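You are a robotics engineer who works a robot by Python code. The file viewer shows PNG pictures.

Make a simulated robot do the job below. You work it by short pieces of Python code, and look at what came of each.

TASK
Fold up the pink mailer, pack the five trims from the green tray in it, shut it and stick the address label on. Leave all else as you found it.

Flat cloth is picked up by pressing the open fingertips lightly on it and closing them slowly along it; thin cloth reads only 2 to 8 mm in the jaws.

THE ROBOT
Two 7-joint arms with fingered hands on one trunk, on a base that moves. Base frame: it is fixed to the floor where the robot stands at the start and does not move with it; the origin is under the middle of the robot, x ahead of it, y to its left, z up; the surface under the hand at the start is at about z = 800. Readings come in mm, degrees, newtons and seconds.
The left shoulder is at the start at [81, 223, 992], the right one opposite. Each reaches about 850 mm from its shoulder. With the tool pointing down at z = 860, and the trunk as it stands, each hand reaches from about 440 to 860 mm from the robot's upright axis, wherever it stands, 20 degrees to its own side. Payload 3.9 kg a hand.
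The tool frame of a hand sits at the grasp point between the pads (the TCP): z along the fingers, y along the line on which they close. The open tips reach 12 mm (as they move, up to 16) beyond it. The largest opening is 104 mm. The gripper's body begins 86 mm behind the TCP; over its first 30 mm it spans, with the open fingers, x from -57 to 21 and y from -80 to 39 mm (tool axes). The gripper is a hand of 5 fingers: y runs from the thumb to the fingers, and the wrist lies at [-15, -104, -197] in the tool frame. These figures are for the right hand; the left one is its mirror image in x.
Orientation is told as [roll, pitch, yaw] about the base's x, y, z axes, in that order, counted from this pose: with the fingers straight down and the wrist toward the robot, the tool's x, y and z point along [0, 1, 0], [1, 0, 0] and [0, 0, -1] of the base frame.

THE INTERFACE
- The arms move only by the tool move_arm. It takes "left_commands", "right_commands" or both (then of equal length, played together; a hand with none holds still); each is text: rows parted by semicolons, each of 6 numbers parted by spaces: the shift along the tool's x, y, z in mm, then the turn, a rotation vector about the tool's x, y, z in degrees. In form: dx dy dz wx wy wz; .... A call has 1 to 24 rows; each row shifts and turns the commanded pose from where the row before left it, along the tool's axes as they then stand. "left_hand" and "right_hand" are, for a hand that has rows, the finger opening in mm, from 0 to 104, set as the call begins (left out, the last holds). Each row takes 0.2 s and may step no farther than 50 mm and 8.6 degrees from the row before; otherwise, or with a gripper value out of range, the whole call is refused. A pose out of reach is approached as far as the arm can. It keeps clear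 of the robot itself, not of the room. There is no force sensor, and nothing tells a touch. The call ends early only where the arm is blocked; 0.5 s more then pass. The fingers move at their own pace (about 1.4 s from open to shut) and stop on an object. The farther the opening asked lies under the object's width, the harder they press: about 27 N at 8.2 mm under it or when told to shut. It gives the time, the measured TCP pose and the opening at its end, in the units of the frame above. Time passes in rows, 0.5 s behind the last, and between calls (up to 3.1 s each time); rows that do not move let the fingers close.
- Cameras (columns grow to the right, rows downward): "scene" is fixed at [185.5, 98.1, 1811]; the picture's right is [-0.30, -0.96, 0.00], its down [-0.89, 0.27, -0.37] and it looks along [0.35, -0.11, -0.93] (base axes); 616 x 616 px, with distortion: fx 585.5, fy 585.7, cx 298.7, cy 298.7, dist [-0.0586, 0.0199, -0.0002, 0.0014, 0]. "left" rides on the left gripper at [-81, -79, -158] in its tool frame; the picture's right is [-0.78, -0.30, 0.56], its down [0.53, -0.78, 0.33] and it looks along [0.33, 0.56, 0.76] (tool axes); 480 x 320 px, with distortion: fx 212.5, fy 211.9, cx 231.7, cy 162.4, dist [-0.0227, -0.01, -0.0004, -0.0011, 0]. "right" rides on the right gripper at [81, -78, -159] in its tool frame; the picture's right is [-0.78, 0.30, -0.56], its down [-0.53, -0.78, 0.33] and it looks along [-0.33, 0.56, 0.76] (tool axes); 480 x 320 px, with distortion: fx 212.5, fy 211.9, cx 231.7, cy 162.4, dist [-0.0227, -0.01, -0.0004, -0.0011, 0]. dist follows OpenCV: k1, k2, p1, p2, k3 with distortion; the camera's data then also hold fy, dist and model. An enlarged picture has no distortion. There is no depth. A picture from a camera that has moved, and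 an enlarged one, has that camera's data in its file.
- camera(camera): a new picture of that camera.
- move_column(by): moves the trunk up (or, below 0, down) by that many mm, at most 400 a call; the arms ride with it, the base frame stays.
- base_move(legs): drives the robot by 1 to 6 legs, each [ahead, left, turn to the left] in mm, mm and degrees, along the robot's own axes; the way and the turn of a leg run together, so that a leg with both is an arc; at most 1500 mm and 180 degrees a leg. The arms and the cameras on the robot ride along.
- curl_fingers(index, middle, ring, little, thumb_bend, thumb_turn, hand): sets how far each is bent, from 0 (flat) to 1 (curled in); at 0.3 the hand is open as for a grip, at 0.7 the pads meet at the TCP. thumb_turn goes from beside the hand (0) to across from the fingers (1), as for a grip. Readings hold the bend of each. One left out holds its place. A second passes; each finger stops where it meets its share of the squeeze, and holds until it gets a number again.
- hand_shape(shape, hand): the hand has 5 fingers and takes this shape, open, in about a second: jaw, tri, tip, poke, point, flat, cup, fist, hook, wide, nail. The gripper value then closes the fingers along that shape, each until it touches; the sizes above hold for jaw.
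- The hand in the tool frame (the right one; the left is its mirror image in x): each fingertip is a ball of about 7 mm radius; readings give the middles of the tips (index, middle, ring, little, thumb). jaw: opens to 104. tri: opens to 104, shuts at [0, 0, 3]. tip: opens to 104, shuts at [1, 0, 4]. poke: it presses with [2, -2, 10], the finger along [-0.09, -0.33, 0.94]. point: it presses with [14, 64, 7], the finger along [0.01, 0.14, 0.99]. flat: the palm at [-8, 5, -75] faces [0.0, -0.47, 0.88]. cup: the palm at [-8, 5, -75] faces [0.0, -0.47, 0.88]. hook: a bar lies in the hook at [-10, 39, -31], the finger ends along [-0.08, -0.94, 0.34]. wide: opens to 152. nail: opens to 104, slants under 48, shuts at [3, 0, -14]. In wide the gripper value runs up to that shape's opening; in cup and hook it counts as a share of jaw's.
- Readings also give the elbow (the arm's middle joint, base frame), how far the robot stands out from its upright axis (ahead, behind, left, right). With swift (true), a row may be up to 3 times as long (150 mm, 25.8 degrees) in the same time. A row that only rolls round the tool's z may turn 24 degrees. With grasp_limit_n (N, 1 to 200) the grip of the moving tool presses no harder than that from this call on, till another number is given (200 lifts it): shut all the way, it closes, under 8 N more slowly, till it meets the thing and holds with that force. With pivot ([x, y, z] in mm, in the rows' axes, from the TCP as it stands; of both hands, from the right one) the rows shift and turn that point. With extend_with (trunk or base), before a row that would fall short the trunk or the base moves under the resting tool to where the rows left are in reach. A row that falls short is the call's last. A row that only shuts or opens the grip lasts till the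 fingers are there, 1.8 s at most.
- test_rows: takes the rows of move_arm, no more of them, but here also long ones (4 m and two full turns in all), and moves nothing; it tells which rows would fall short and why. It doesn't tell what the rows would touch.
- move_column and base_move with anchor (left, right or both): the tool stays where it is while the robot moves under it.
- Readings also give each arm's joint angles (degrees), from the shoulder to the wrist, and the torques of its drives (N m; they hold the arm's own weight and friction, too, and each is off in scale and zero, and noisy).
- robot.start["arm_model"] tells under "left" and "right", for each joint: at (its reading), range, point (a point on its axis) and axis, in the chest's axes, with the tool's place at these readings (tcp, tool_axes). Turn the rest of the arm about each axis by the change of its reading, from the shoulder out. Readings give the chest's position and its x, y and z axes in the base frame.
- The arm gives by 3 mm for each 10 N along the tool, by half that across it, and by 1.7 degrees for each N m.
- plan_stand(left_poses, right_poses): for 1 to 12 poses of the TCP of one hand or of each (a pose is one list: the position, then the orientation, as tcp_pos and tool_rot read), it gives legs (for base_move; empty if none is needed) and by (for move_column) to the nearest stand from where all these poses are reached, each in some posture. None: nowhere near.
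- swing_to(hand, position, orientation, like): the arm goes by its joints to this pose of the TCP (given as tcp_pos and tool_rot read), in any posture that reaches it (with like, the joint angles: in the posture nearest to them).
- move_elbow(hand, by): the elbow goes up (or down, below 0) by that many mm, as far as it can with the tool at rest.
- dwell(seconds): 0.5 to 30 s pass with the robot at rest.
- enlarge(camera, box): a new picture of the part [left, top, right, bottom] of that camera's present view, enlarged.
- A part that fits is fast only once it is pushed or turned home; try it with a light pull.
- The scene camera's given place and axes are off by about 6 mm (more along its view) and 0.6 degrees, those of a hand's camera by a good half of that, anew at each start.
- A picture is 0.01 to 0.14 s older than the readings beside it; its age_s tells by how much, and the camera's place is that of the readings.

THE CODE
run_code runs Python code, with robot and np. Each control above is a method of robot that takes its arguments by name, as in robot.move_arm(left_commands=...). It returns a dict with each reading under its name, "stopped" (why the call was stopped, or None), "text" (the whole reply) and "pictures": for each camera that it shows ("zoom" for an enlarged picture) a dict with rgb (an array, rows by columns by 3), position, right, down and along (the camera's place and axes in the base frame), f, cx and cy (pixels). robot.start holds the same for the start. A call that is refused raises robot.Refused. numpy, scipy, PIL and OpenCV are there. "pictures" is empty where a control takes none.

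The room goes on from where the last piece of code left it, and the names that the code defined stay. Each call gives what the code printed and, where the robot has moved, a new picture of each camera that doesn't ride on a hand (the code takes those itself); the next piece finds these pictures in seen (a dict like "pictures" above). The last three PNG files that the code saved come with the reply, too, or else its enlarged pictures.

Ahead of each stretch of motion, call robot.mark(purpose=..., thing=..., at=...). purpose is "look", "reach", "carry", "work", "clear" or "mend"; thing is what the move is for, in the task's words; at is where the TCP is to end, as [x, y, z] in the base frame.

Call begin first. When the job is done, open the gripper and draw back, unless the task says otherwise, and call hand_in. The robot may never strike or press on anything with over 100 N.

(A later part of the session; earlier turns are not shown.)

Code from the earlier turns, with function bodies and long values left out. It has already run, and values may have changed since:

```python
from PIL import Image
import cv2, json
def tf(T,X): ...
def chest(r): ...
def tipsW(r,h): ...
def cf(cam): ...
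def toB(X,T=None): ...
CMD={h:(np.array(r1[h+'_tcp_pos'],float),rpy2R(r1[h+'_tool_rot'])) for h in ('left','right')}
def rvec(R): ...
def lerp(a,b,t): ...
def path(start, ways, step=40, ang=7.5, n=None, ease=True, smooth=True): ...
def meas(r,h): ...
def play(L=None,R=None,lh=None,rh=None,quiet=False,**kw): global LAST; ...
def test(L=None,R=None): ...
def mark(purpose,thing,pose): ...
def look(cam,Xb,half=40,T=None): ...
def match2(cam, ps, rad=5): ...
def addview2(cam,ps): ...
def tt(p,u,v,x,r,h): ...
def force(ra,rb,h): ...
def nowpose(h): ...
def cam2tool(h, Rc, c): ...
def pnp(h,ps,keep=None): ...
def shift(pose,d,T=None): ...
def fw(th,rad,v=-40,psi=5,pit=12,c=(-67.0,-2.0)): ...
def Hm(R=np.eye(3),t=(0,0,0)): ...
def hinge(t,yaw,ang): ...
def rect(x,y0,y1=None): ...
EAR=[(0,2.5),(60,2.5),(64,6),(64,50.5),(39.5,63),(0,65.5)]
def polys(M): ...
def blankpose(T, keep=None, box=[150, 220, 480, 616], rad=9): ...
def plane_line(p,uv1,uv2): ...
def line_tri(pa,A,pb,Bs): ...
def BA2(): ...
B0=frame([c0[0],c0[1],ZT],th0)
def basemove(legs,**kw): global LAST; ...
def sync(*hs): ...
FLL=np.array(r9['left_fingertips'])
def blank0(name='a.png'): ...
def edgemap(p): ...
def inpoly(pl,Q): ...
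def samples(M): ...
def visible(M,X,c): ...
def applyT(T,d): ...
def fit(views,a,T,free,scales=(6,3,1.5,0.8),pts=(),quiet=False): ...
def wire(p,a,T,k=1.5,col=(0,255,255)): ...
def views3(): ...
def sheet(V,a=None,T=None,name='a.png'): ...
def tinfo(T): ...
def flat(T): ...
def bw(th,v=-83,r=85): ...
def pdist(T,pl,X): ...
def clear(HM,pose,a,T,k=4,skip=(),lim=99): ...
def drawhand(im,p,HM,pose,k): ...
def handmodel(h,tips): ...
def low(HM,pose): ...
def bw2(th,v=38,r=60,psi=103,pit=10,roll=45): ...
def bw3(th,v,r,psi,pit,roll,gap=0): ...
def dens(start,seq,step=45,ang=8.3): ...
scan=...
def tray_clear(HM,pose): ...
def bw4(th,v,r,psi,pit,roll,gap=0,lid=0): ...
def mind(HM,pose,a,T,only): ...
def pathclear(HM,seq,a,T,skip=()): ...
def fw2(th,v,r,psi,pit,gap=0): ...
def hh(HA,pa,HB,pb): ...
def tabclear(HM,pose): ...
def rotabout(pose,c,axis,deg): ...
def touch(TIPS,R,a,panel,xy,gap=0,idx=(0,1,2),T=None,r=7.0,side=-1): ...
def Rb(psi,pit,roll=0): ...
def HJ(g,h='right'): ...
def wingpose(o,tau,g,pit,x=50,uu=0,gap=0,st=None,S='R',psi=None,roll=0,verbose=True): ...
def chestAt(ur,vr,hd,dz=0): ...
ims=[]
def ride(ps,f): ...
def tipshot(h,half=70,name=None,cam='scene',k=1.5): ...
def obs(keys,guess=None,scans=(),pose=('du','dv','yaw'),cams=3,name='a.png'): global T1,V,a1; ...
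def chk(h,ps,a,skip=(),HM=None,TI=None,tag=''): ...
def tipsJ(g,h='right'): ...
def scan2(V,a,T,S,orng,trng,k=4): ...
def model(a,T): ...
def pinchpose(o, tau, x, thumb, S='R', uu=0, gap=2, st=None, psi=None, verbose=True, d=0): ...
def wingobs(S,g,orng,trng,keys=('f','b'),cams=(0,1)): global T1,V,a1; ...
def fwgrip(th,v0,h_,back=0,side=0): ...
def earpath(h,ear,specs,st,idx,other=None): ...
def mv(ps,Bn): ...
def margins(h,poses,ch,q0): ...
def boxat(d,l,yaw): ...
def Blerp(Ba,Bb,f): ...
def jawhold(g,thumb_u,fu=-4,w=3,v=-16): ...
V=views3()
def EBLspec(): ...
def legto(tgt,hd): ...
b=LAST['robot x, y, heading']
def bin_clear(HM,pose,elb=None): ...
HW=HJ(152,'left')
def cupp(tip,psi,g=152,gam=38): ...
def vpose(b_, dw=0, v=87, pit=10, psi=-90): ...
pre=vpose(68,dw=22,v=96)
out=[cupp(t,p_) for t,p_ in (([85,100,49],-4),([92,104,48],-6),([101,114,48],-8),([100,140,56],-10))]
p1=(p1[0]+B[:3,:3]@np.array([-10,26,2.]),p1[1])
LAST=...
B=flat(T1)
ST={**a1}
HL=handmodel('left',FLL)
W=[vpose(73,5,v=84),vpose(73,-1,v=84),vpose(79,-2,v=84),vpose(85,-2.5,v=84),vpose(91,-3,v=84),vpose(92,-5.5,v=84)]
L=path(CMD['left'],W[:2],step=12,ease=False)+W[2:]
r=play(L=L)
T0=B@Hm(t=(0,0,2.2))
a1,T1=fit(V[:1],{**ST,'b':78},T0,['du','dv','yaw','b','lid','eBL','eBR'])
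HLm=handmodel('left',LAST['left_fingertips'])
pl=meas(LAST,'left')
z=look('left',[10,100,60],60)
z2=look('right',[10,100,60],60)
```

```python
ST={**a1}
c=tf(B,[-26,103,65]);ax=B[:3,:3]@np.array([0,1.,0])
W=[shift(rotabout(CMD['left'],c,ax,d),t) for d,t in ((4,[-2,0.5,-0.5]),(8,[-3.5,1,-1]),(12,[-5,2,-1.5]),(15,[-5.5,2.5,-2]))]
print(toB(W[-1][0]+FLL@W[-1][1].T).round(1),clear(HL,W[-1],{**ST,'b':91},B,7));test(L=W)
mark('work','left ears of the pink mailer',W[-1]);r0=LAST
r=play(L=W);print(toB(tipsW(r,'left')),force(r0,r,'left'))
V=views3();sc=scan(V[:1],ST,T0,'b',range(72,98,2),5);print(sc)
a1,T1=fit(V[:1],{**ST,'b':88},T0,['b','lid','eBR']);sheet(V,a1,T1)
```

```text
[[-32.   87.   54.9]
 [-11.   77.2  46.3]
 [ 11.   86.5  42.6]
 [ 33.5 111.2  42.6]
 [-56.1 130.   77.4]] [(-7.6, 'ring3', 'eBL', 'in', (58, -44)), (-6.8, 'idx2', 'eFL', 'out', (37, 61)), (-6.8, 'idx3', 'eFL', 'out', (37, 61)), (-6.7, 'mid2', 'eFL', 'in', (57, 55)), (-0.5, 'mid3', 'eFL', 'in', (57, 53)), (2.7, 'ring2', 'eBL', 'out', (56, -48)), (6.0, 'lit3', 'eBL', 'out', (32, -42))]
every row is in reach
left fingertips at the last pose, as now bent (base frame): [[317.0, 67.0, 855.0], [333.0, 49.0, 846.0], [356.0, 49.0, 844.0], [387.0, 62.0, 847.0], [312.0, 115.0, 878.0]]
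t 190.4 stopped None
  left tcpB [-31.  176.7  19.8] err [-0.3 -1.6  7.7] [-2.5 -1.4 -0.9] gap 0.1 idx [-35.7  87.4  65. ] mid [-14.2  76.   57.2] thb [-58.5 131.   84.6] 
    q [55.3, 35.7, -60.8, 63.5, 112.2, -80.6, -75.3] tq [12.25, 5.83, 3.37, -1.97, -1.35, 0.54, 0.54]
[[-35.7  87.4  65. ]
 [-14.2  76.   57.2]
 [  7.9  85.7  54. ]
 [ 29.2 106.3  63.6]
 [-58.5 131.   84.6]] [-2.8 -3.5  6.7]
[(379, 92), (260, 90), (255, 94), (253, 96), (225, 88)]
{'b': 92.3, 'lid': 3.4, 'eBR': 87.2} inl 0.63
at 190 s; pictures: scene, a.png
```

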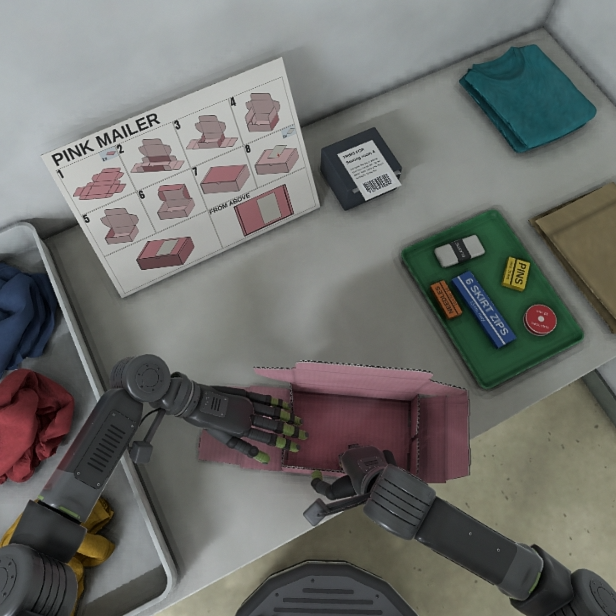

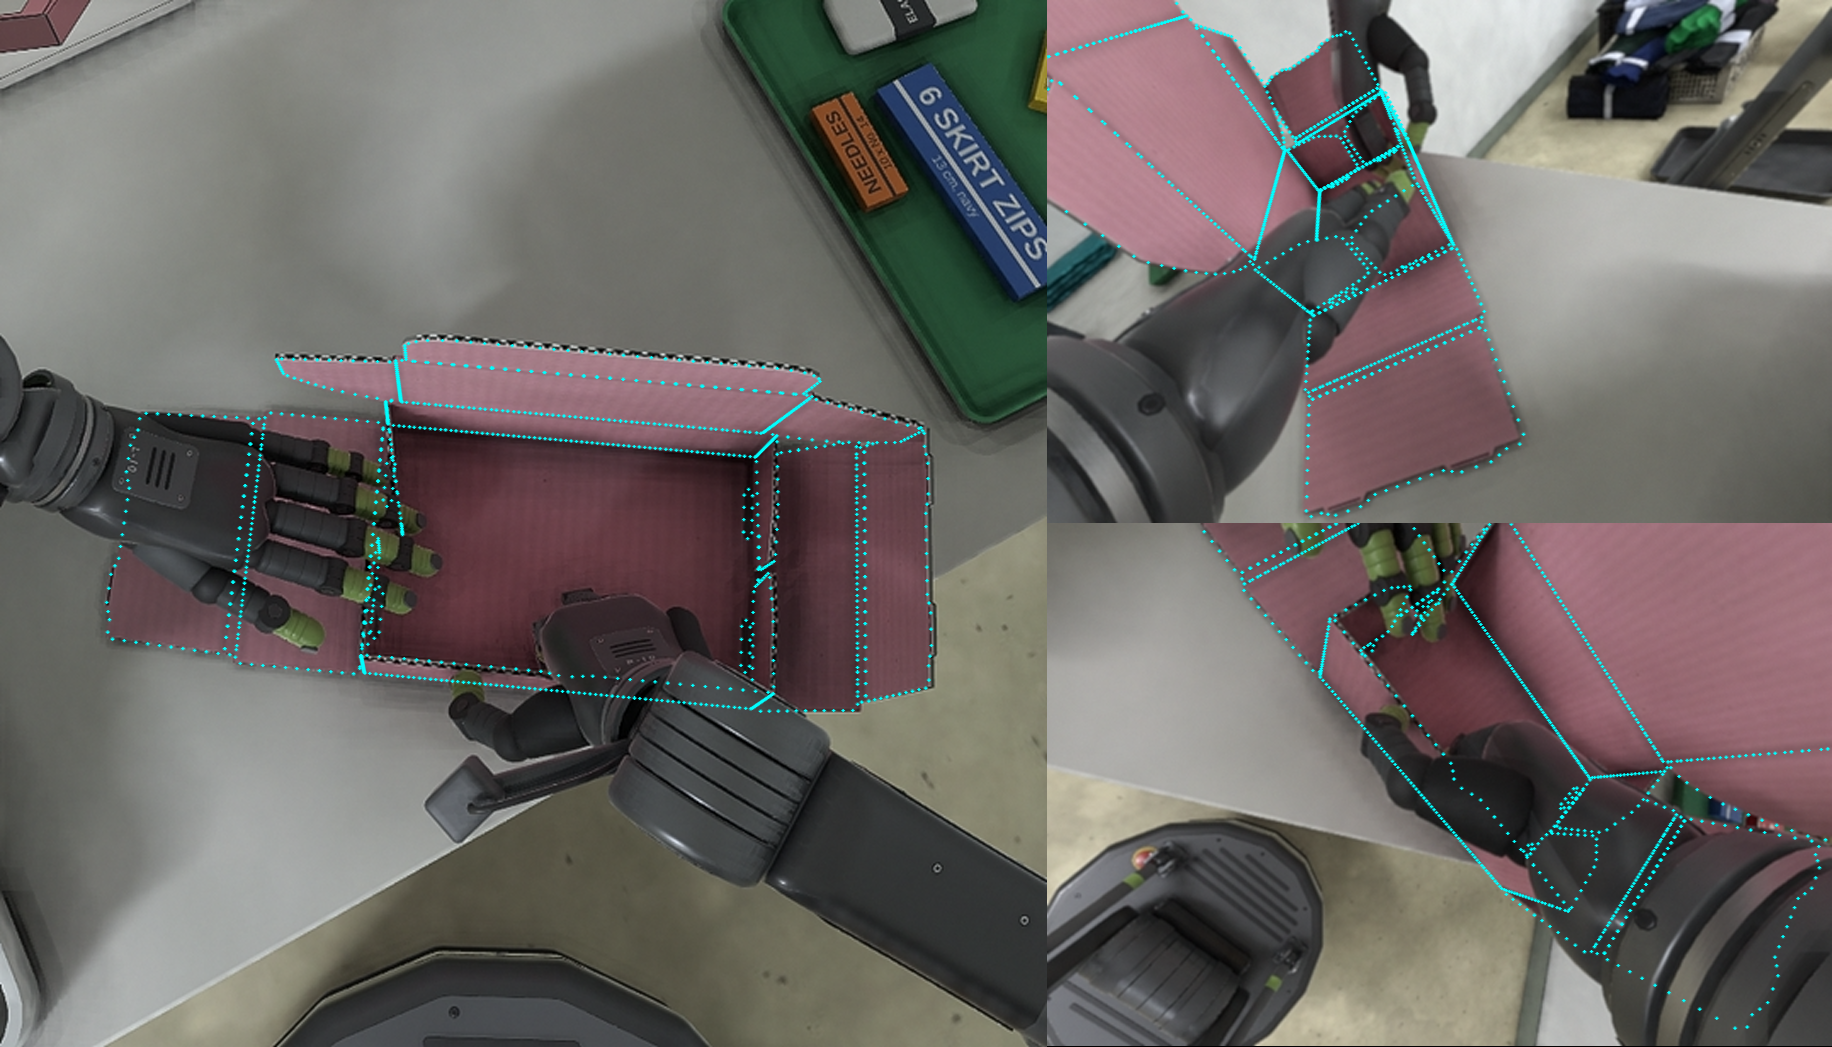

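```python
ST={**a1,'f':92,'eFR':90}
HLm=handmodel('left',LAST['left_fingertips']);pl=meas(LAST,'left')
g=88;TI=tipsJ(g);HG=HJ(g)
def flappose(lid,fl,gap,psi=48,pit=42):
    a={**ST,'lid':lid,'flR':fl};ps,i=touch(TI,Rb(psi,pit),a,'flR',(38,95),gap,(2,),side=1)
    n=model(a,B)['flR'][0][:3,2]
    for k in range(3): d=mind(HG,ps,a,B,['flR','lid','tuck']);ps=(ps[0]+n*(gap-d[0]),ps[1])
    print(toB(ps[0]+TI@ps[1].T).round().astype(int).tolist(),[c for c in clear(HG,ps,a,B,3)],mind(HG,ps,a,B,['oR','sR','iR']),margins('right',[ps],chest(LAST),LAST['right_joint angles']));return ps
F0=flappose(3.4,0,10);F1=flappose(-12,-7,0)
W0=wingpose(52,25,g,46,x=50,gap=12,st=ST,uu=-4,verbose=True)
up=[shift(CMD['right'],[5,0,22]),shift(CMD['right'],[8,-8,95])]
R1=path(CMD['right'],up+[F0],step=36,ang=8);R2=path(F0,[F1],step=16);R3=path(F1,[shift(F0,[-5,-15,5]),shift(W0,[0,-12,50]),W0],step=32,ang=8)
print(len(R1),len(R2),len(R3));print([c[0] for c in pathclear(HG,R1,ST,B,skip=('base',))],[c[0] for c in pathclear(HG,R3,{**ST,'lid':-4},B)],[hh(HG,p_,HLm,pl)[0] for p_ in R1],[tray_clear(HG,p_) for p_ in R3]);test(R=(R1+R2+R3)[::2])
```

```text
[[12, -111, 159], [25, -122, 158], [36, -135, 162], [38, -155, 174], [-35, -173, 91]] [(4.1, 'th3', 'iR', 'out', (33, -34)), (8.8, 'th2', 'iR', 'out', (62, -50)), (10.0, 'lit3', 'flR', 'in', (58, 106))] (4.1, 'th3', 'iR') [29]
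[[55, -112, 160], [68, -123, 160], [80, -136, 163], [82, -156, 175], [8, -173, 92]] [(0.0, 'ring3', 'flR', 'in', (37, 95)), (2.5, 'lit3', 'flR', 'in', (58, 106)), (4.3, 'th3', 'iR', 'out', (35, 8))] (4.3, 'th3', 'iR') [37]
52 25 88 46 tips [[-4.0, -184.0, 105.0], [-15.0, -257.0, 32.0]] inner (9.3, 'mid2') outer (46.4, 'mid3', 'sR') oth (45.3, 'lit3', 'flR') tab (53.9, 'th3') hh 163.9
13 4 10
[3.1, 4.5, 17.1, 32.4, 43.8, 50.2, 43.3, 35.5, 28.0, 11.3, -8.0, -1.0, 2.9] [-6.7, 18.5, 25.0, 28.7, 27.4, 26.3, 27.3, 22.9, 11.0, 8.8] [57.2, 63.4, 77.8, 89.5, 99.3, 110.8, 123.5, 137.0, 151.2, 165.7, 180.6, 195.6, 201.7] [None, None, None, None, None, None, None, None, None, None]
every row is in reach
right fingertips at the last pose, as now bent (base frame): [[226.0, -193.0, 911.0], [242.0, -198.0, 911.0], [254.0, -209.0, 912.0], [265.0, -225.0, 919.0], [160.0, -216.0, 928.0]]
at 190 s; pictures: scene
```

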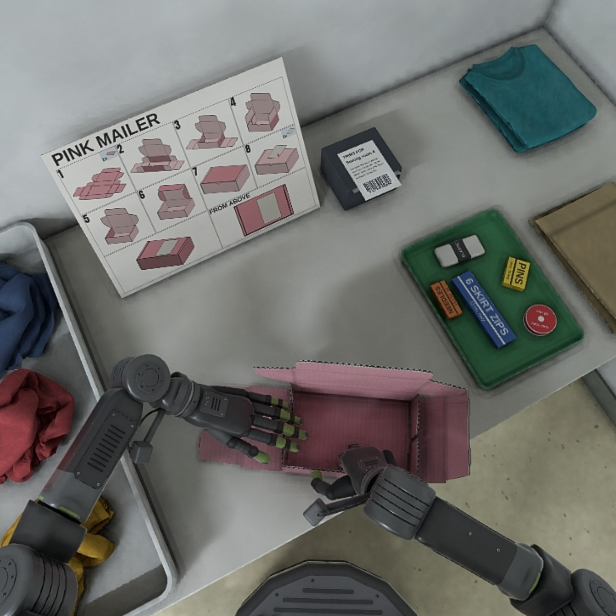

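```python
g=70;TI=tipsJ(g);HG=HJ(g)
def flappose(lid,fl,gap,psi=45,pit=22):
    a={**ST,'lid':lid,'flR':fl};ps,i=touch(TI,Rb(psi,pit),a,'flR',(30,102),gap,(2,),side=1)
    n=model(a,B)['flR'][0][:3,2]
    for k in range(3): d=mind(HG,ps,a,B,['flR','lid','tuck']);ps=(ps[0]+n*(gap-d[0]),ps[1])
    print(toB(ps[0]+TI@ps[1].T).round().astype(int).tolist(),[c for c in clear(HG,ps,a,B,3)],mind(HG,ps,a,B,['oR','sR','iR']),margins('right',[ps],chest(LAST),LAST['right_joint angles']));return ps
F0=flappose(3.4,0,8);F1=flappose(-11,-6,0)
W0=wingpose(52,25,g,46,x=50,gap=12,st=ST,uu=-4,verbose=True)
up=[shift(CMD['right'],[5,0,22]),shift(CMD['right'],[10,-8,110])]
R1=path(CMD['right'],up+[F0],step=36,ang=8);R2=path(F0,[F1],step=16);R3=path(F1,[shift(F0,[0,-20,0]),shift(W0,[0,-12,55]),W0],step=32,ang=8)
print(len(R1),len(R2),len(R3));print([c[0] for c in pathclear(HG,R1,ST,B,skip=('base',))],[c[:2] for c in pathclear(HG,R3,{**ST,'lid':-4},B)]);test(R=(R1+R2+R3)[::2])
```

```text
[[11, -103, 165], [23, -115, 165], [34, -127, 169], [40, -143, 184], [-41, -163, 134]] [(1.4, 'th3', 'iR', 'in', (73, -40)), (8.0, 'ring2', 'flR', 'in', (25, 118)), (8.0, 'ring3', 'flR', 'in', (25, 118))] (1.4, 'th3', 'iR') [23]
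[[52, -104, 168], [64, -116, 167], [75, -128, 171], [80, -144, 186], [0, -164, 137]] [(0.0, 'ring2', 'flR', 'in', (25, 119)), (0.0, 'ring3', 'flR', 'in', (25, 119)), (3.2, 'lit3', 'flR', 'in', (46, 117))] (5.4, 'th3', 'iR') [31]
52 25 70 46 tips [[-4.0, -184.0, 105.0], [-15.0, -244.0, 45.0]] inner (5.5, 'mid2') outer (46.4, 'mid3', 'sR') oth (43.9, 'ring2', 'flR') tab (56.5, 'th3') hh 163.7
11 4 11
[-4.9, -3.1, 16.0, 42.0, 53.8, 44.7, 35.8, 25.1, 14.5, 6.6, 1.4] [(-4.7, 'ring2'), (9.7, 'th3'), (20.4, 'ring2'), (23.4, 'ring2'), (28.4, 'ring2'), (30.1, 'mid3'), (30.1, 'idx3'), (32.1, 'idx3'), (23.1, 'idx3'), (9.2, 'mid3'), (5.0, 'mid2')]
every row is in reach
right fingertips at the last pose, as now bent (base frame): [[227.0, -190.0, 928.0], [243.0, -195.0, 929.0], [255.0, -205.0, 930.0], [266.0, -221.0, 936.0], [161.0, -213.0, 946.0]]
at 190 s; pictures: scene
```

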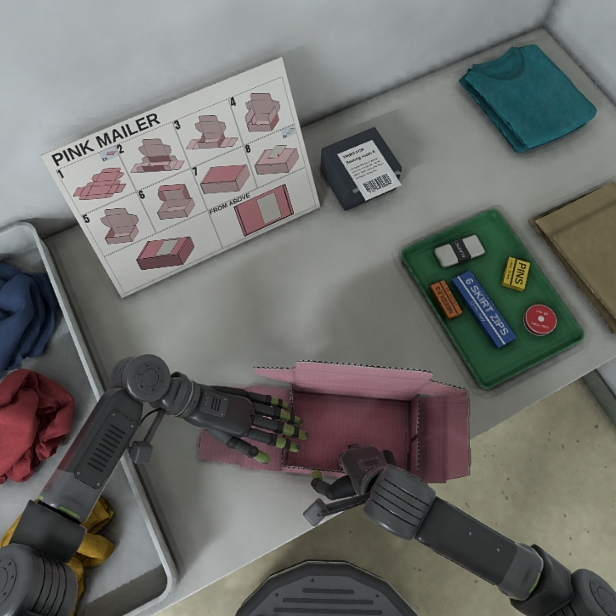

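```python
F0=shift(F0,[0,22,-2]);F1=shift(F1,[-2,22,-2]);W0=wingpose(52,25,g,46,x=50,gap=15,st=ST,uu=-4,verbose=True)
up=[shift(CMD['right'],[9,0,18]),shift(CMD['right'],[16,-6,110])]
R1=[CMD['right']]+path(CMD['right'],up+[F0],step=36,ang=8);R2=path(F0,[F1],step=16);R3=path(F1,[shift(F0,[0,-12,14]),shift(W0,[0,-10,72]),W0],step=34,ang=8)
print([c[0] for c in pathclear(HG,R1,ST,B,skip=('base',))],[c[:2] for c in pathclear(HG,R3,{**ST,'lid':-4},B)],clear(HG,F1,{**ST,'lid':-11},B,3))
mark('work','lid of the pink mailer',F1)
r=play(R=R1+R2,rh=70);print(r['right_fingertips'],r['right_shape'])
V=views3();a={**ST};sc=scan(V[:1],a,T0,'lid',range(-24,8,2));print(sc)
a1,T1=fit(V[:1],{**ST,'lid':sc[0][1]},T0,['du','dv','yaw','b','f','lid','flR']);sheet(V,a1,T1)
```

```text
52 25 70 46 tips [[-4.0, -187.0, 104.0], [-15.0, -247.0, 44.0]] inner (8.5, 'mid2') outer (47.6, 'mid3', 'sR') oth (45.9, 'ring2', 'flR') tab (57.1, 'th3') hh 165.9
[-6.8, -1.5, 1.8, 18.2, 43.9, 50.0, 41.1, 33.1, 24.8, 15.4, 7.7, 4.6] [(-0.9, 'lit3'), (10.9, 'th3'), (7.2, 'th3'), (18.1, 'th3'), (27.3, 'lit3'), (35.1, 'ring3'), (44.1, 'idx3'), (45.7, 'idx3'), (25.5, 'idx3'), (11.4, 'mid3'), (8.0, 'mid2')] [(-5.0, 'lit3', 'flR', 'in', (25, 115)), (-1.7, 'ring2', 'flR', 'in', (5, 117)), (-1.7, 'ring3', 'flR', 'in', (5, 117))]
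t 196.1 stopped None
  right tcpB [  23.3 -113.8  159.2] err [-2.   0.7  6.2] [-0.9 -1.5 -0.2] gap 69.3 idx [ 48.  -82.2 171.4] mid [ 59.4 -93.7 172.4] thb [  -3.8 -141.5  139.5] 
    q [45.5, 51.0, -48.6, 115.3, 52.7, -44.4, 13.6] tq [13.46, 3.14, 6.58, 3.21, -0.17, 1.18, 0.01]
[[4.7, 41.4, 4.2], [-11.5, 41.6, 3.6], [-26.8, 44.5, 0.7], [-44.0, 47.2, -13.5], [-0.1, -43.4, 3.0]] wide
[(152, -6), (143, -8), (135, -16)]
{'du': 14.0, 'dv': -1.8, 'yaw': 3.1, 'b': 101.1, 'f': 84.5, 'lid': -14.4, 'flR': 26.2} inl 0.57
at 196 s; pictures: scene, a.png
```

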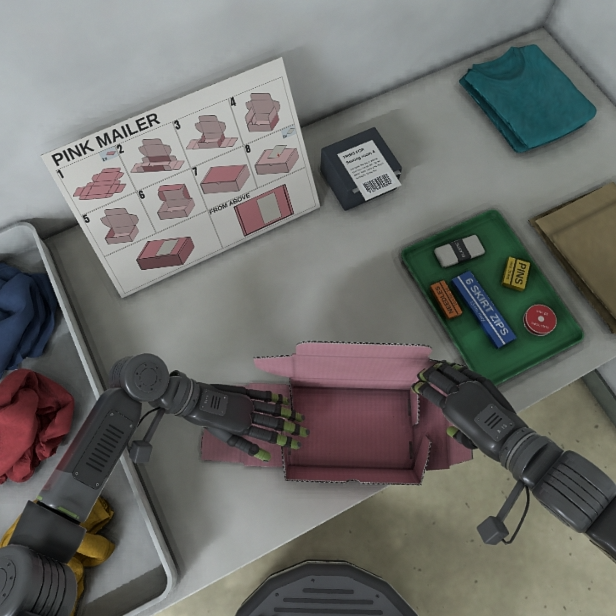

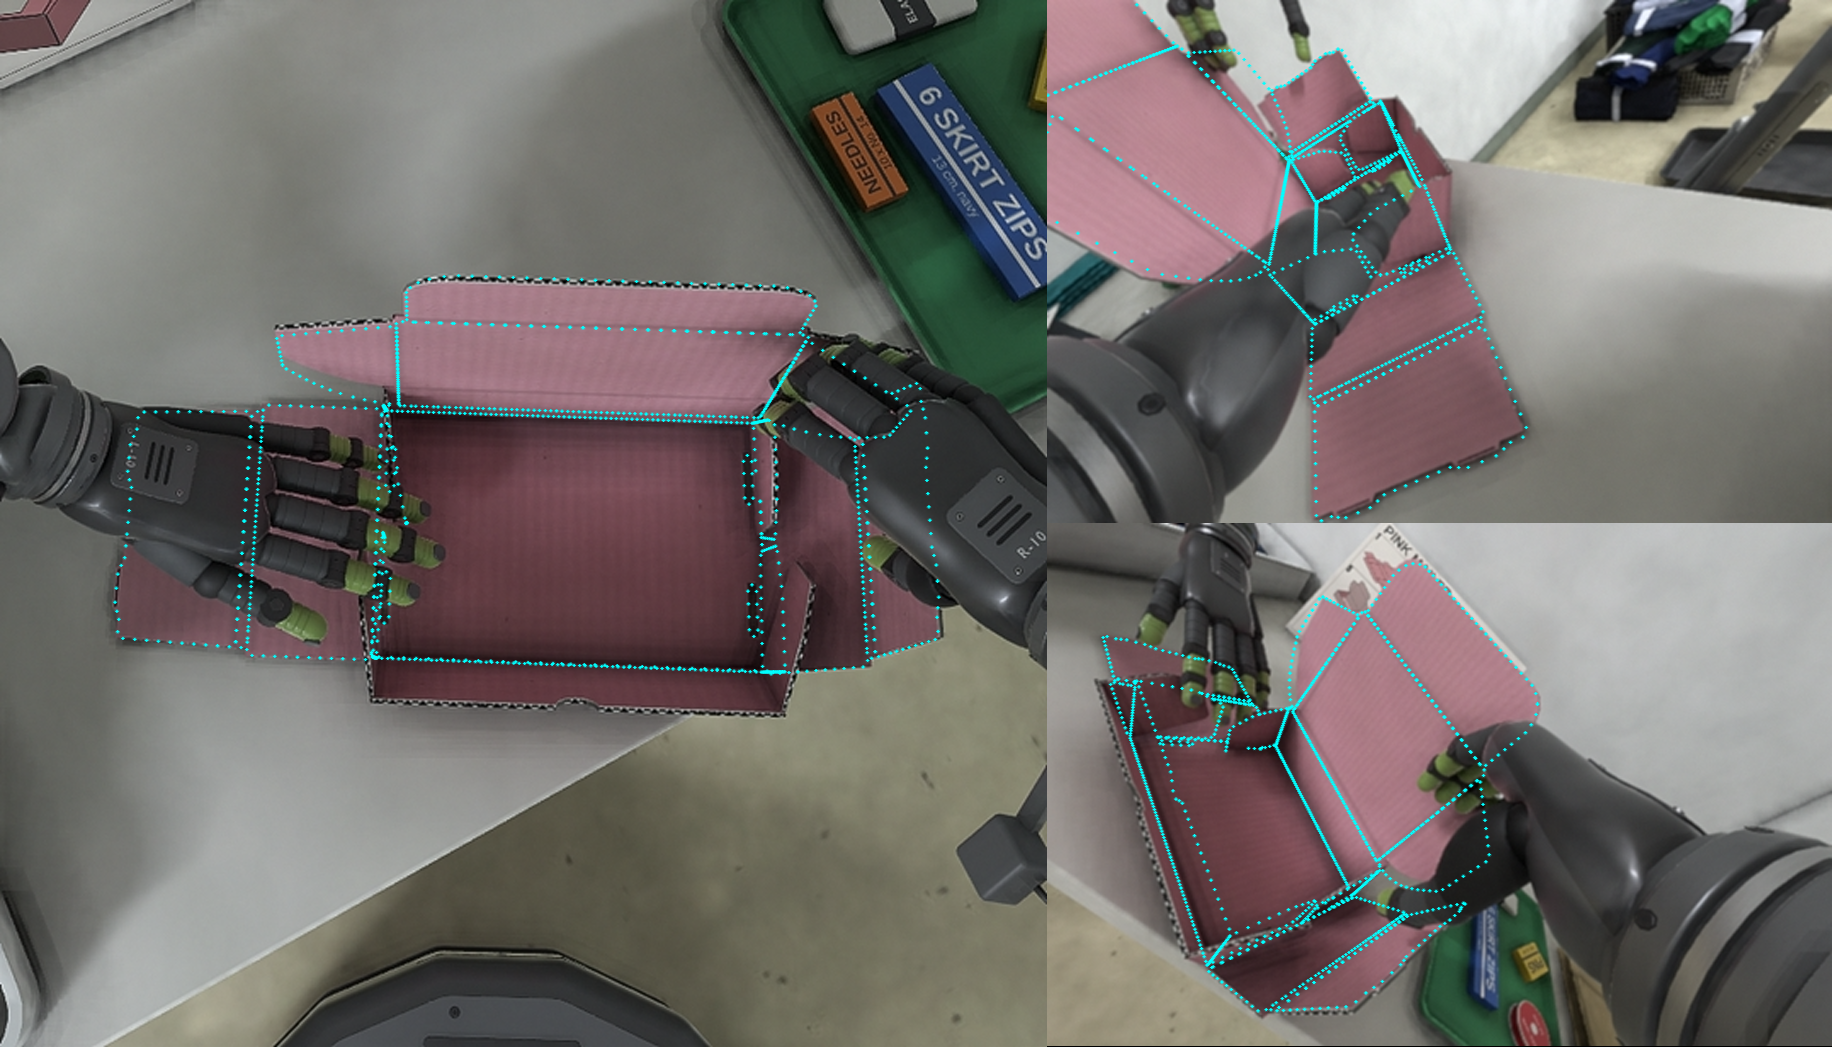

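```python
import inspect
V=views3();sheet(V,name='a.png')
print(LAST['text'][:2500])
```

```text
time_s: 196.1
left_tcp_pos: [354.1, 144.9, 824.6]
left_tool_rot: [-12.4, -12.4, -110.5]
left_finger_gap: 0.1
left_shape: flat
left_bend: [0.0, 0.0, 0.01, 0.01, 0.7, 0.0]
left_fingertips: [[-12.4, 96.4, -24.3], [10.5, 106.5, -19.4], [33.3, 97.0, -23.0], [56.2, 75.9, -36.5], [-40.0, 57.1, -46.7]]
left_joint angles: [55.2, 36.0, -60.1, 63.9, 112.9, -80.1, -75.4]
left_joint torques: [6.75, 6.79, 0.14, -2.23, -2.69, -0.35, 0.77]
left_elbow: [217.1, 440.8, 1033.7]
right_tcp_pos: [293.4, -141.3, 960.5]
right_tool_rot: [-1.5, -23.0, 23.3]
right_finger_gap: 69.3
right_shape: wide
right_bend: [0.43, 0.43, 0.43, 0.41, 0.43, 0.99]
right_fingertips: [[4.7, 41.4, 4.2], [-11.5, 41.6, 3.6], [-26.8, 44.5, 0.7], [-44.0, 47.2, -13.5], [-0.1, -43.4, 3.0]]
right_joint angles: [45.5, 51.0, -48.6, 115.3, 52.7, -44.4, 13.6]
right_joint torques: [13.46, 3.14, 6.58, 3.21, -0.17, 1.18, 0.01]
right_elbow: [-119.4, -365.3, 1043.7]
right joints allow a turn about the tool's z of: [90.0, -190.0]
trunk travel left (down, up): [-304.0, 87.0]
robot x, y, heading: [-139.2, 132.7, -18.3]
stands out: [577.0, 366.0, 477.0, 548.0]
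chest position: [-162.9, 141.7, 1189.7]
chest axes: [[0.9486, -0.3154, -0.0278], [0.3155, 0.9489, 0.0007], [0.0262, -0.0094, 0.9996]]
at 196 s; pictures: a.png
```

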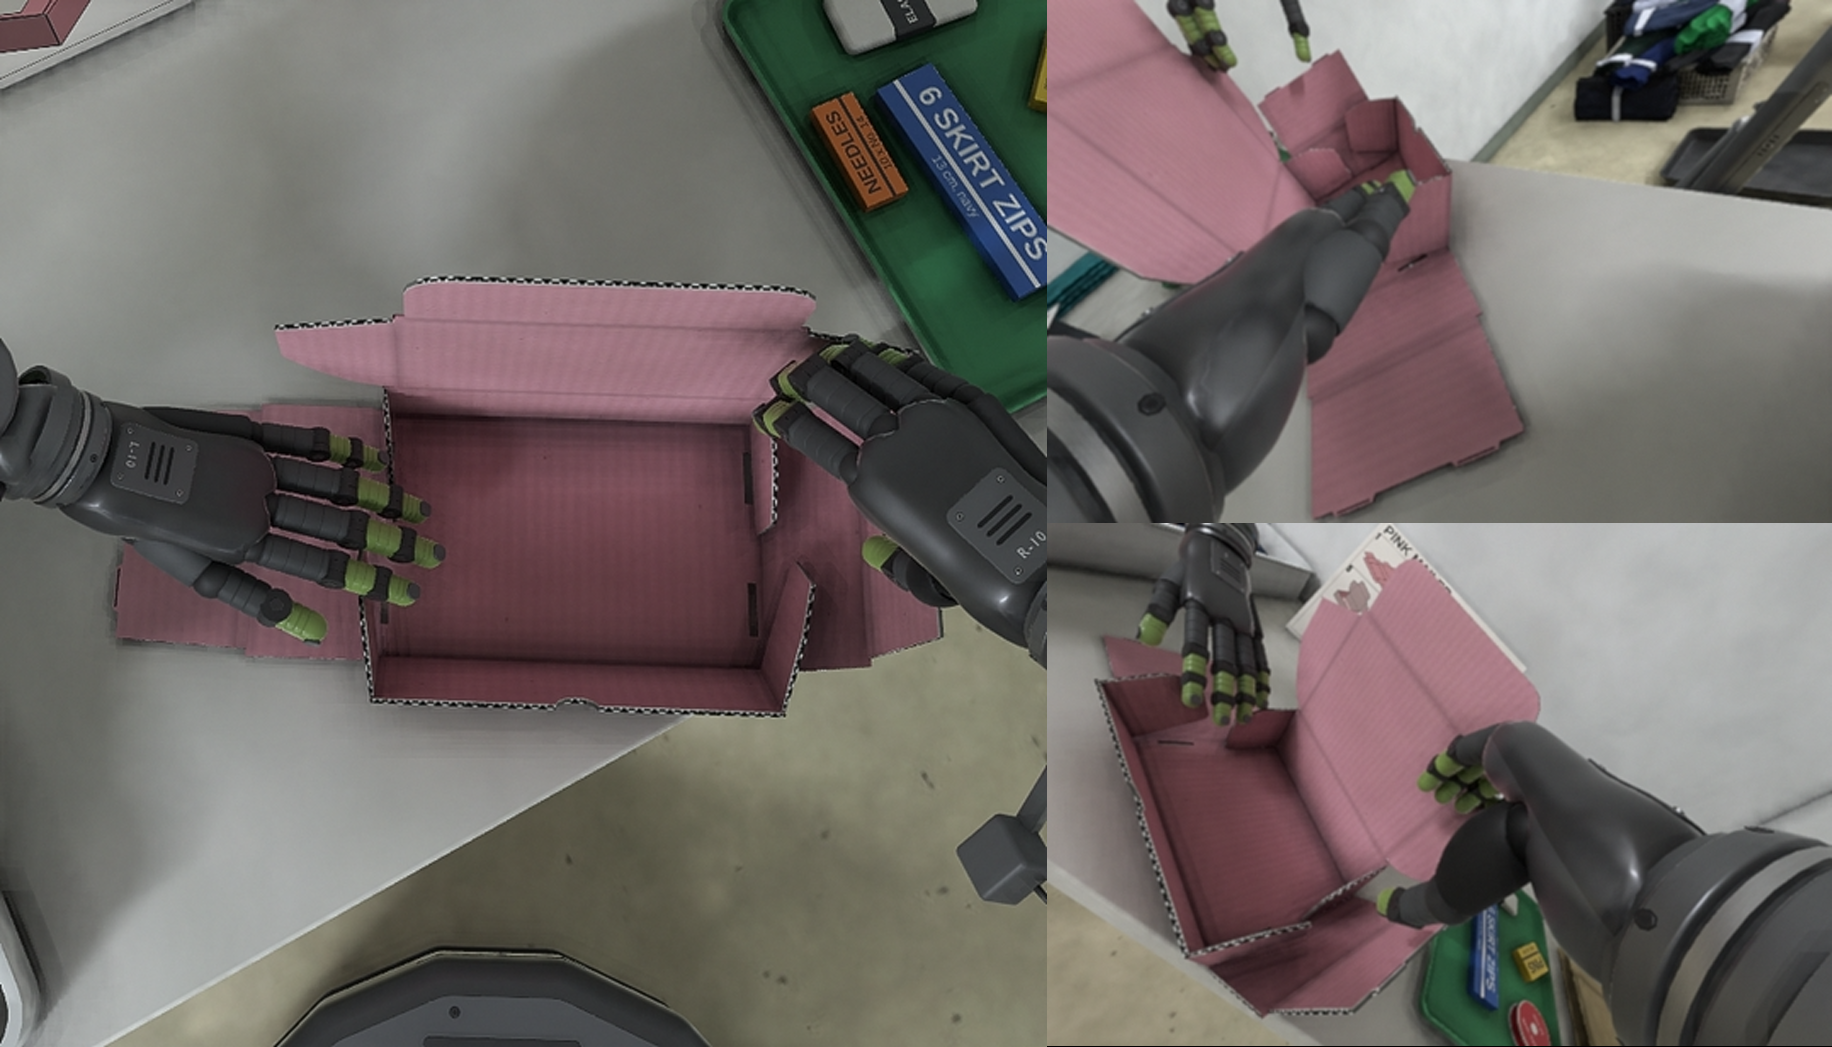

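```python
sync('right')
Bold=B.copy();B=flat(T1)
ST.update(f=65,b=90,lid=-7,flR=5,eFL=90,eFR=78,eBL=95,eBR=80)
obs(['f','b','lid','eFR','eBR','eFL','oR','tR','flR','flL','tuck'],scans=[('f',range(50,96,2)),('b',range(70,100,2)),('lid',range(-30,20,2)),('eFR',range(60,110,3)),('eBR',range(60,110,3)),('eFL',range(60,110,3)),('oR',range(30,80,2))],cams=1)
tinfo(T1)
```

```text
f [(280, 68), (270, 66), (256, 70)]
b [(356, 96), (288, 92), (280, 90)]
lid [(329, -6), (325, -8), (313, 8)]
eFR [(329, 78), (324, 81), (324, 75)]
eBR [(336, 87), (336, 84), (335, 69)]
eFL [(336, 96), (336, 90), (335, 93)]
oR [(336, 52), (324, 76), (317, 56)]
{'du': -0.0, 'dv': -0.2, 'yaw': 0.0, 'f': 68.0, 'b': 95.0, 'lid': -5.1, 'eFR': 78.0, 'eBR': 87.1, 'eFL': 95.8, 'oR': 54.8, 'tR': 49.2, 'flR': 101.1, 'flL': -1.9, 'tuck': -0.4} inl 0.61
pose in B [-0.  -0.2  2.2] [0. 0. 0.]
at 196 s; pictures: a.png
```

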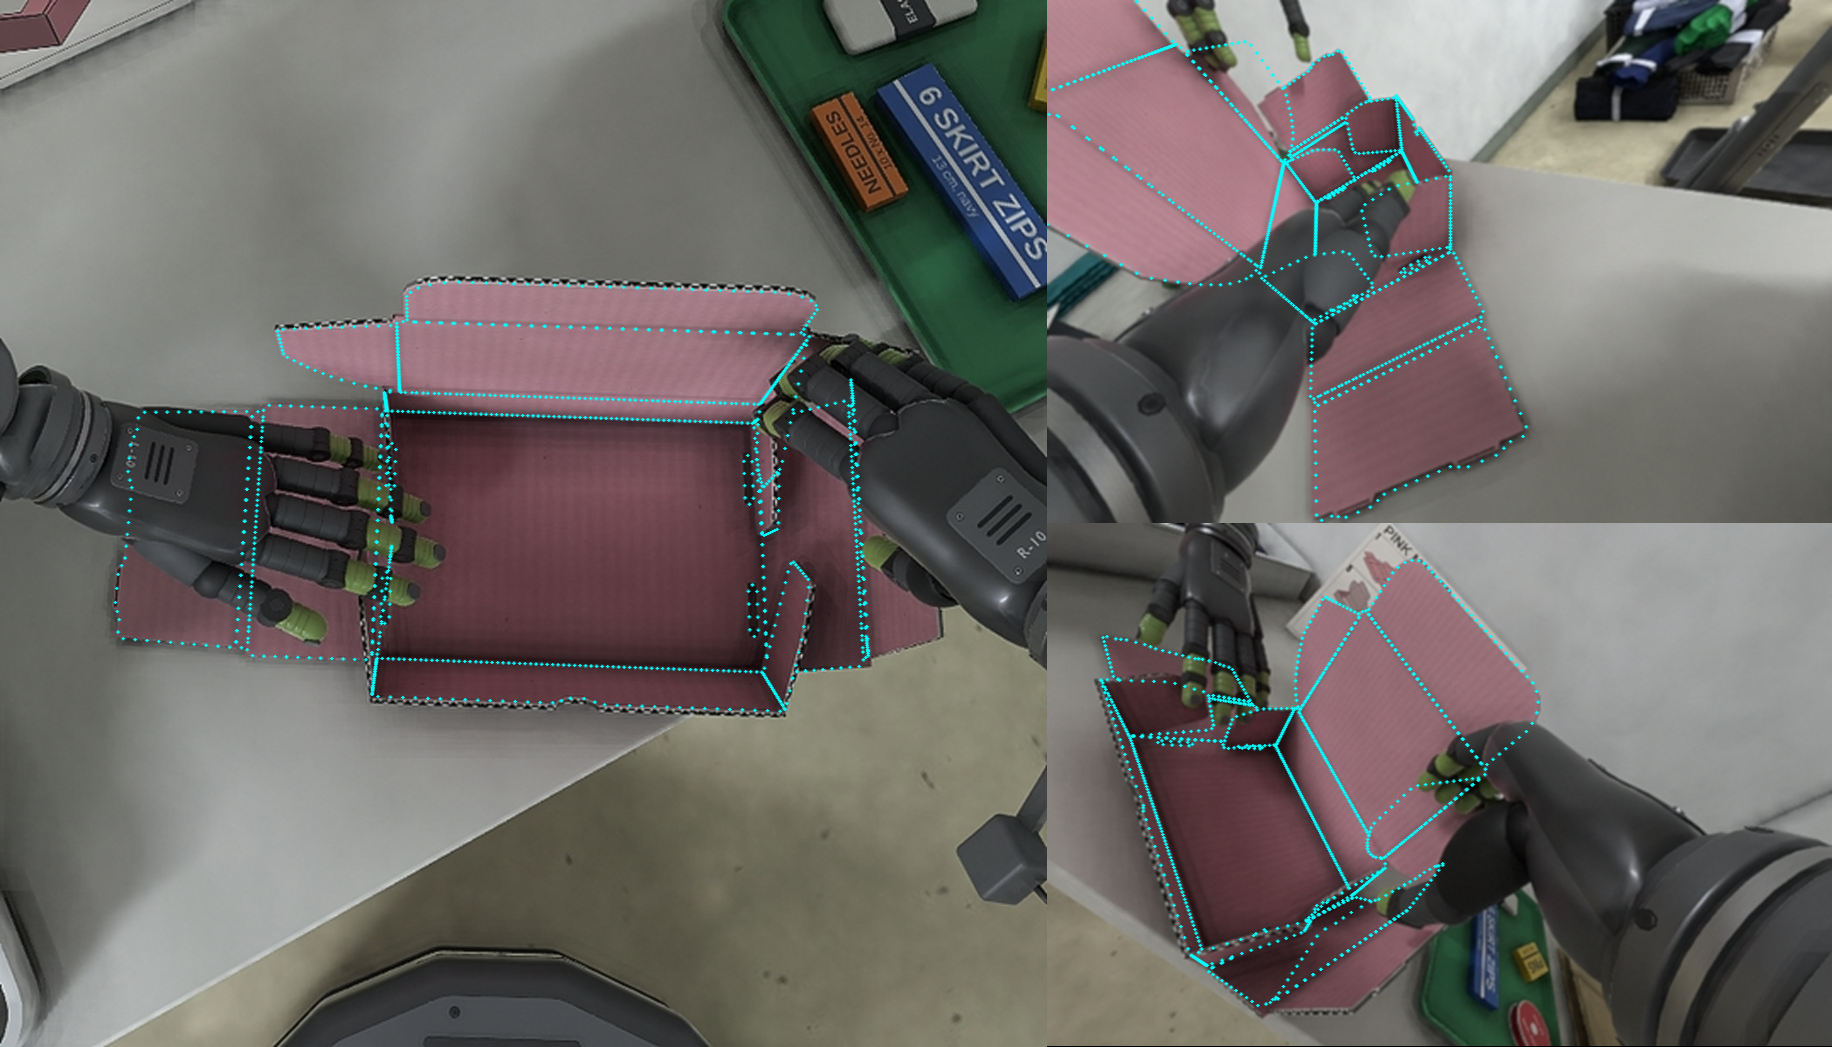

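```python
ST.update(f=68,b=93,lid=-4,flR=5,eFL=96,eFR=78,eBL=100,eBR=87,oR=54,tR=25)
print(toB(tipsW(LAST,'left')).round(1));print(toB(tipsW(LAST,'right')).round(1))
ps=meas(LAST,'left')
print('cmd-meas',(CMD['left'][0]-ps[0])@B[:3,:3], rvec(CMD['left'][1]@ps[1].T)@B[:3,:3])
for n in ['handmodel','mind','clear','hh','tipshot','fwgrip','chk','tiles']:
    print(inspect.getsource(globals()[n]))
print(type(HL),np.shape(HL),np.shape(FLL))
a=look('scene',(-15,105,65),65);b=look('right',(-15,105,60),75);c=look('left',(-25,105,55),75)
ims=[cv2.resize(np.ascontiguousarray(p['rgb']),(int(p['rgb'].shape[1]*640/p['rgb'].shape[0]),640),interpolation=cv2.INTER_CUBIC) for p in (a,b)]
Image.fromarray(np.hstack(ims)).save('a.png')
```

```text
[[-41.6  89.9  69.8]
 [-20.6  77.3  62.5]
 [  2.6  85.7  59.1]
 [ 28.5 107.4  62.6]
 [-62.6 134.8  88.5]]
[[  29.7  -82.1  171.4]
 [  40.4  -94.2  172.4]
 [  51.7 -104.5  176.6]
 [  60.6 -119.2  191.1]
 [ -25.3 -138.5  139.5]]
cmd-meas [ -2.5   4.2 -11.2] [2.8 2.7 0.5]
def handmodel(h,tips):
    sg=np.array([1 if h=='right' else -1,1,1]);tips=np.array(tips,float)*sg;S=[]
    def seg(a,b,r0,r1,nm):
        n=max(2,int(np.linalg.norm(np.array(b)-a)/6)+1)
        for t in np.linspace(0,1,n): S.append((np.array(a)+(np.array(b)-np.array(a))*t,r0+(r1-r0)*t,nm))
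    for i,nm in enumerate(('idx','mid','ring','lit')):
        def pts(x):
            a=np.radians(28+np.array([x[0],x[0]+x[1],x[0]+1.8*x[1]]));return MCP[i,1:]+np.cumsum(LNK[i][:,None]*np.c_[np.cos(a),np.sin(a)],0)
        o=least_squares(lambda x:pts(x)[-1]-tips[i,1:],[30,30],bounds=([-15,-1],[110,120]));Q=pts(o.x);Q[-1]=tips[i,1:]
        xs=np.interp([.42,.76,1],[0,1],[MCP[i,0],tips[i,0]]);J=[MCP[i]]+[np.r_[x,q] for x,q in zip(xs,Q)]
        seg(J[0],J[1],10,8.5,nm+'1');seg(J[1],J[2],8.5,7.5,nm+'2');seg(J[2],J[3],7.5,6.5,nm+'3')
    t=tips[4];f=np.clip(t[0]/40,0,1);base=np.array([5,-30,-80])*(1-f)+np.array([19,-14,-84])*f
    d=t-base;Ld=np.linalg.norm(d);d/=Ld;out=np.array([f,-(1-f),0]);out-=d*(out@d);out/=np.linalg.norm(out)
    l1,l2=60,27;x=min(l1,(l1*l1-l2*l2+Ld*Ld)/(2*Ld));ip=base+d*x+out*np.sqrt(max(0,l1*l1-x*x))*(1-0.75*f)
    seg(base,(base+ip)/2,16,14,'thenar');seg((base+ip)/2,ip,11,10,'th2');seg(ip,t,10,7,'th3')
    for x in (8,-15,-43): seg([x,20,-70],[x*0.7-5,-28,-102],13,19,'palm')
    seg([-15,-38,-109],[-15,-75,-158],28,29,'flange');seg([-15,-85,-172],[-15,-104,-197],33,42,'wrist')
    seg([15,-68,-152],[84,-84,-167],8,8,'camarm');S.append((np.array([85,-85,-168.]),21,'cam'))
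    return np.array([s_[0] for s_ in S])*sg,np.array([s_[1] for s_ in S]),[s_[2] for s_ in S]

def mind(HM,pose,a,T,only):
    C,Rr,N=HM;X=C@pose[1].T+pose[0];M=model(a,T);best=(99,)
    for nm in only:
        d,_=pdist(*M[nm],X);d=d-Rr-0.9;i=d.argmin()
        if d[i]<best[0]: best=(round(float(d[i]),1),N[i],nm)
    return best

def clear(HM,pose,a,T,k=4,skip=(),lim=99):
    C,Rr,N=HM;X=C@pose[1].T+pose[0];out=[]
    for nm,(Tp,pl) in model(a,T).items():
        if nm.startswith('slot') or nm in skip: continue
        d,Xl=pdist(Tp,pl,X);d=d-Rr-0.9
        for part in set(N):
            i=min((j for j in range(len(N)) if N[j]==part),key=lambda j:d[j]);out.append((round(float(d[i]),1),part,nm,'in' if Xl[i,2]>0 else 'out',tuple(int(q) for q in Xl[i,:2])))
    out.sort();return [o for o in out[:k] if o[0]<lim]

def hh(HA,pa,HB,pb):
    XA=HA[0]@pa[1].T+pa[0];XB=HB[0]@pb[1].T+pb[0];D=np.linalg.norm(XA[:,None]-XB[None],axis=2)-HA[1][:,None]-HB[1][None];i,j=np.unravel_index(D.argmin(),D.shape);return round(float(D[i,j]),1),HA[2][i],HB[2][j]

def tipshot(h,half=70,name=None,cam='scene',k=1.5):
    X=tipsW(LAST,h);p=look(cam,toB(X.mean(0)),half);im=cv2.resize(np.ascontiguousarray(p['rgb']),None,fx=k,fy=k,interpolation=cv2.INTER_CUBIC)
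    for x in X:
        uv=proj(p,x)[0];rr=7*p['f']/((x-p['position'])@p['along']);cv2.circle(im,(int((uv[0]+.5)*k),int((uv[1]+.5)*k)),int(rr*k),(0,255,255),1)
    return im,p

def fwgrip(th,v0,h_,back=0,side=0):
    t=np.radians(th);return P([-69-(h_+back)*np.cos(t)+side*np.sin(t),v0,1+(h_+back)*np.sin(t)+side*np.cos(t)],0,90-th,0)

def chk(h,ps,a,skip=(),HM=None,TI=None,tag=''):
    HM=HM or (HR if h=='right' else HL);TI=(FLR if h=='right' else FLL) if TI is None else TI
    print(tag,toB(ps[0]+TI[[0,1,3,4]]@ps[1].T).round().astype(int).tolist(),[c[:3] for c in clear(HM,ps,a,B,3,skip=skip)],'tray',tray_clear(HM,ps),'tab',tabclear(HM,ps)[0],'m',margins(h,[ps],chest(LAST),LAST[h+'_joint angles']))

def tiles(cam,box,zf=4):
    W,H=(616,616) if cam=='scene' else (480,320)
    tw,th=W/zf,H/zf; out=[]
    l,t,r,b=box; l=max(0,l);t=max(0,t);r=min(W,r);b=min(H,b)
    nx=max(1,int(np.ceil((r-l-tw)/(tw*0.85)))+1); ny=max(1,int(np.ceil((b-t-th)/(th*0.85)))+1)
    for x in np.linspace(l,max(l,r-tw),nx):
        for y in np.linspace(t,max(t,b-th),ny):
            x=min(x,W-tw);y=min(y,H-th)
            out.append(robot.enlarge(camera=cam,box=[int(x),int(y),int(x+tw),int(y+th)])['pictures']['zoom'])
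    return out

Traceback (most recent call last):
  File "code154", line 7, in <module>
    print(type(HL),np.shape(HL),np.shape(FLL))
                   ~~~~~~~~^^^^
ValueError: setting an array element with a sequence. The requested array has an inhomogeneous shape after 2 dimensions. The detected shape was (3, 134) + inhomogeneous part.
at 196 s; pictures: none, as the robot has not moved
```

```python
a=look('scene',(-15,105,65),65);b=look('right',(-15,105,60),75);c=look('left',(-25,105,55),75)
ims=[cv2.resize(np.ascontiguousarray(p['rgb']),(int(p['rgb'].shape[1]*640/p['rgb'].shape[0]),640),interpolation=cv2.INTER_CUBIC) for p in (a,b)]
Image.fromarray(np.hstack(ims)).save('a.png')
print(clear(HL,meas(LAST,'left'),ST,B,8))
print(EAR)
```

```text
[(-5.7, 'idx3', 'eFL', 'out', (54, 56)), (0.1, 'mid2', 'eFL', 'in', (72, 43)), (0.1, 'mid3', 'eFL', 'in', (72, 43)), (0.5, 'idx2', 'eFL', 'out', (55, 57)), (3.0, 'lit3', 'eBL', 'out', (38, -61)), (5.2, 'ring3', 'eBL', 'in', (64, -64)), (8.5, 'ring2', 'eBL', 'out', (62, -67)), (17.4, 'lit2', 'eBL', 'out', (36, -66))]
[(0, 2.5), (60, 2.5), (64, 6), (64, 50.5), (39.5, 63), (0, 65.5)]
at 196 s; pictures: a.png
```

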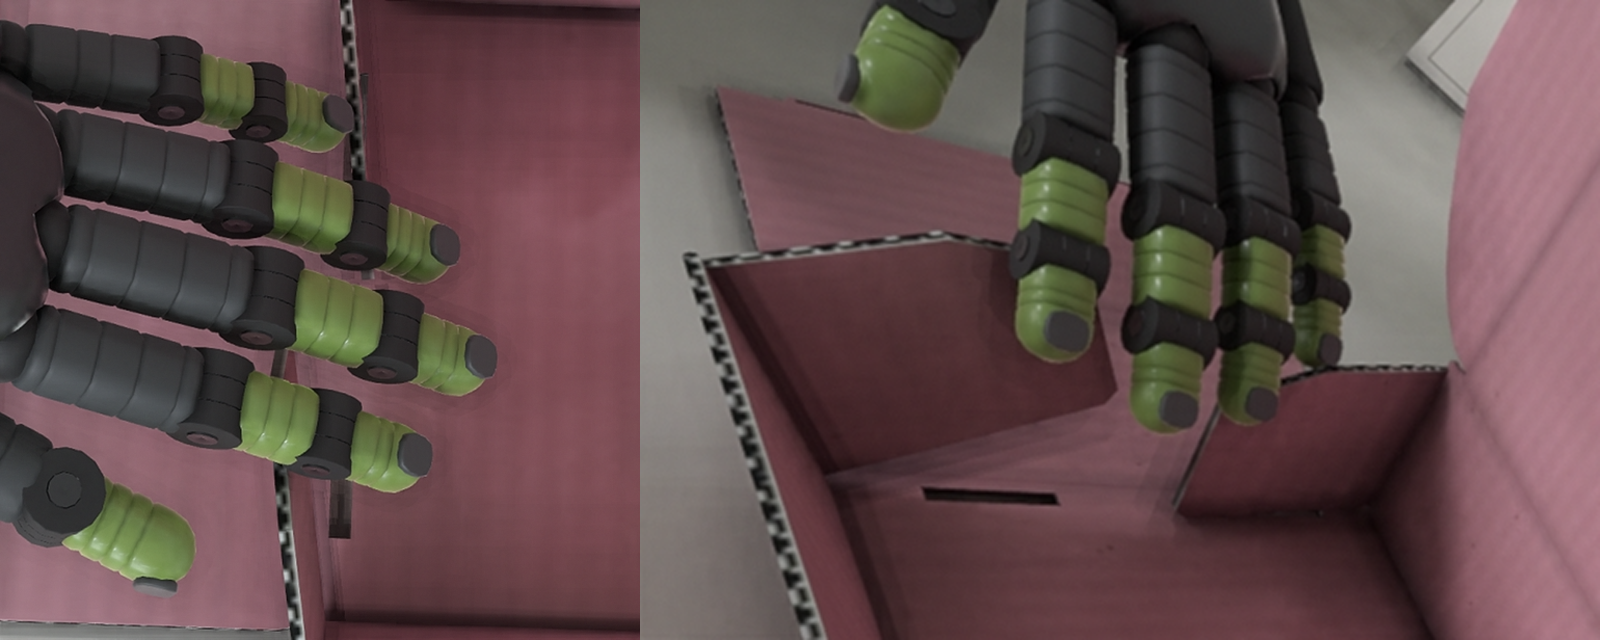

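```python
a=look('right',(12,98,58),30);b=look('left',(-25,105,55),50);c=look('scene',(12,100,60),32);d=look('right',(55,-95,172),45)
rs=lambda p:cv2.resize(np.ascontiguousarray(p['rgb']),(int(p['rgb'].shape[1]*520/p['rgb'].shape[0]),520),interpolation=cv2.INTER_CUBIC)
r1=np.hstack([rs(a),rs(b)]);r2=np.hstack([rs(c),rs(d)]);r2=np.pad(r2,((0,0),(0,r1.shape[1]-r2.shape[1]),(0,0)))
Image.fromarray(np.vstack([r1,r2])).save('a.png')
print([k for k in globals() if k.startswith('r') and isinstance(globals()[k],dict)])
print(clear(HJ(70,'right'),meas(LAST,'right'),ST,B,4))
```

```text
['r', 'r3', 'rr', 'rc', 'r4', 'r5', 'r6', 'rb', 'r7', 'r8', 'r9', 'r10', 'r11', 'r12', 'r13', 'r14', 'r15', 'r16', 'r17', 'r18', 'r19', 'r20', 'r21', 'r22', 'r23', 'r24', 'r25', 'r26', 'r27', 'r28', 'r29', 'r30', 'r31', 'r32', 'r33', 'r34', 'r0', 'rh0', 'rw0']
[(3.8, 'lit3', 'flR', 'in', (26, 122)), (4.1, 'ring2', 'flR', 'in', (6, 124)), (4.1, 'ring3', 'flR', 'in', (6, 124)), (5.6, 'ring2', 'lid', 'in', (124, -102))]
at 196 s; pictures: a.png
```

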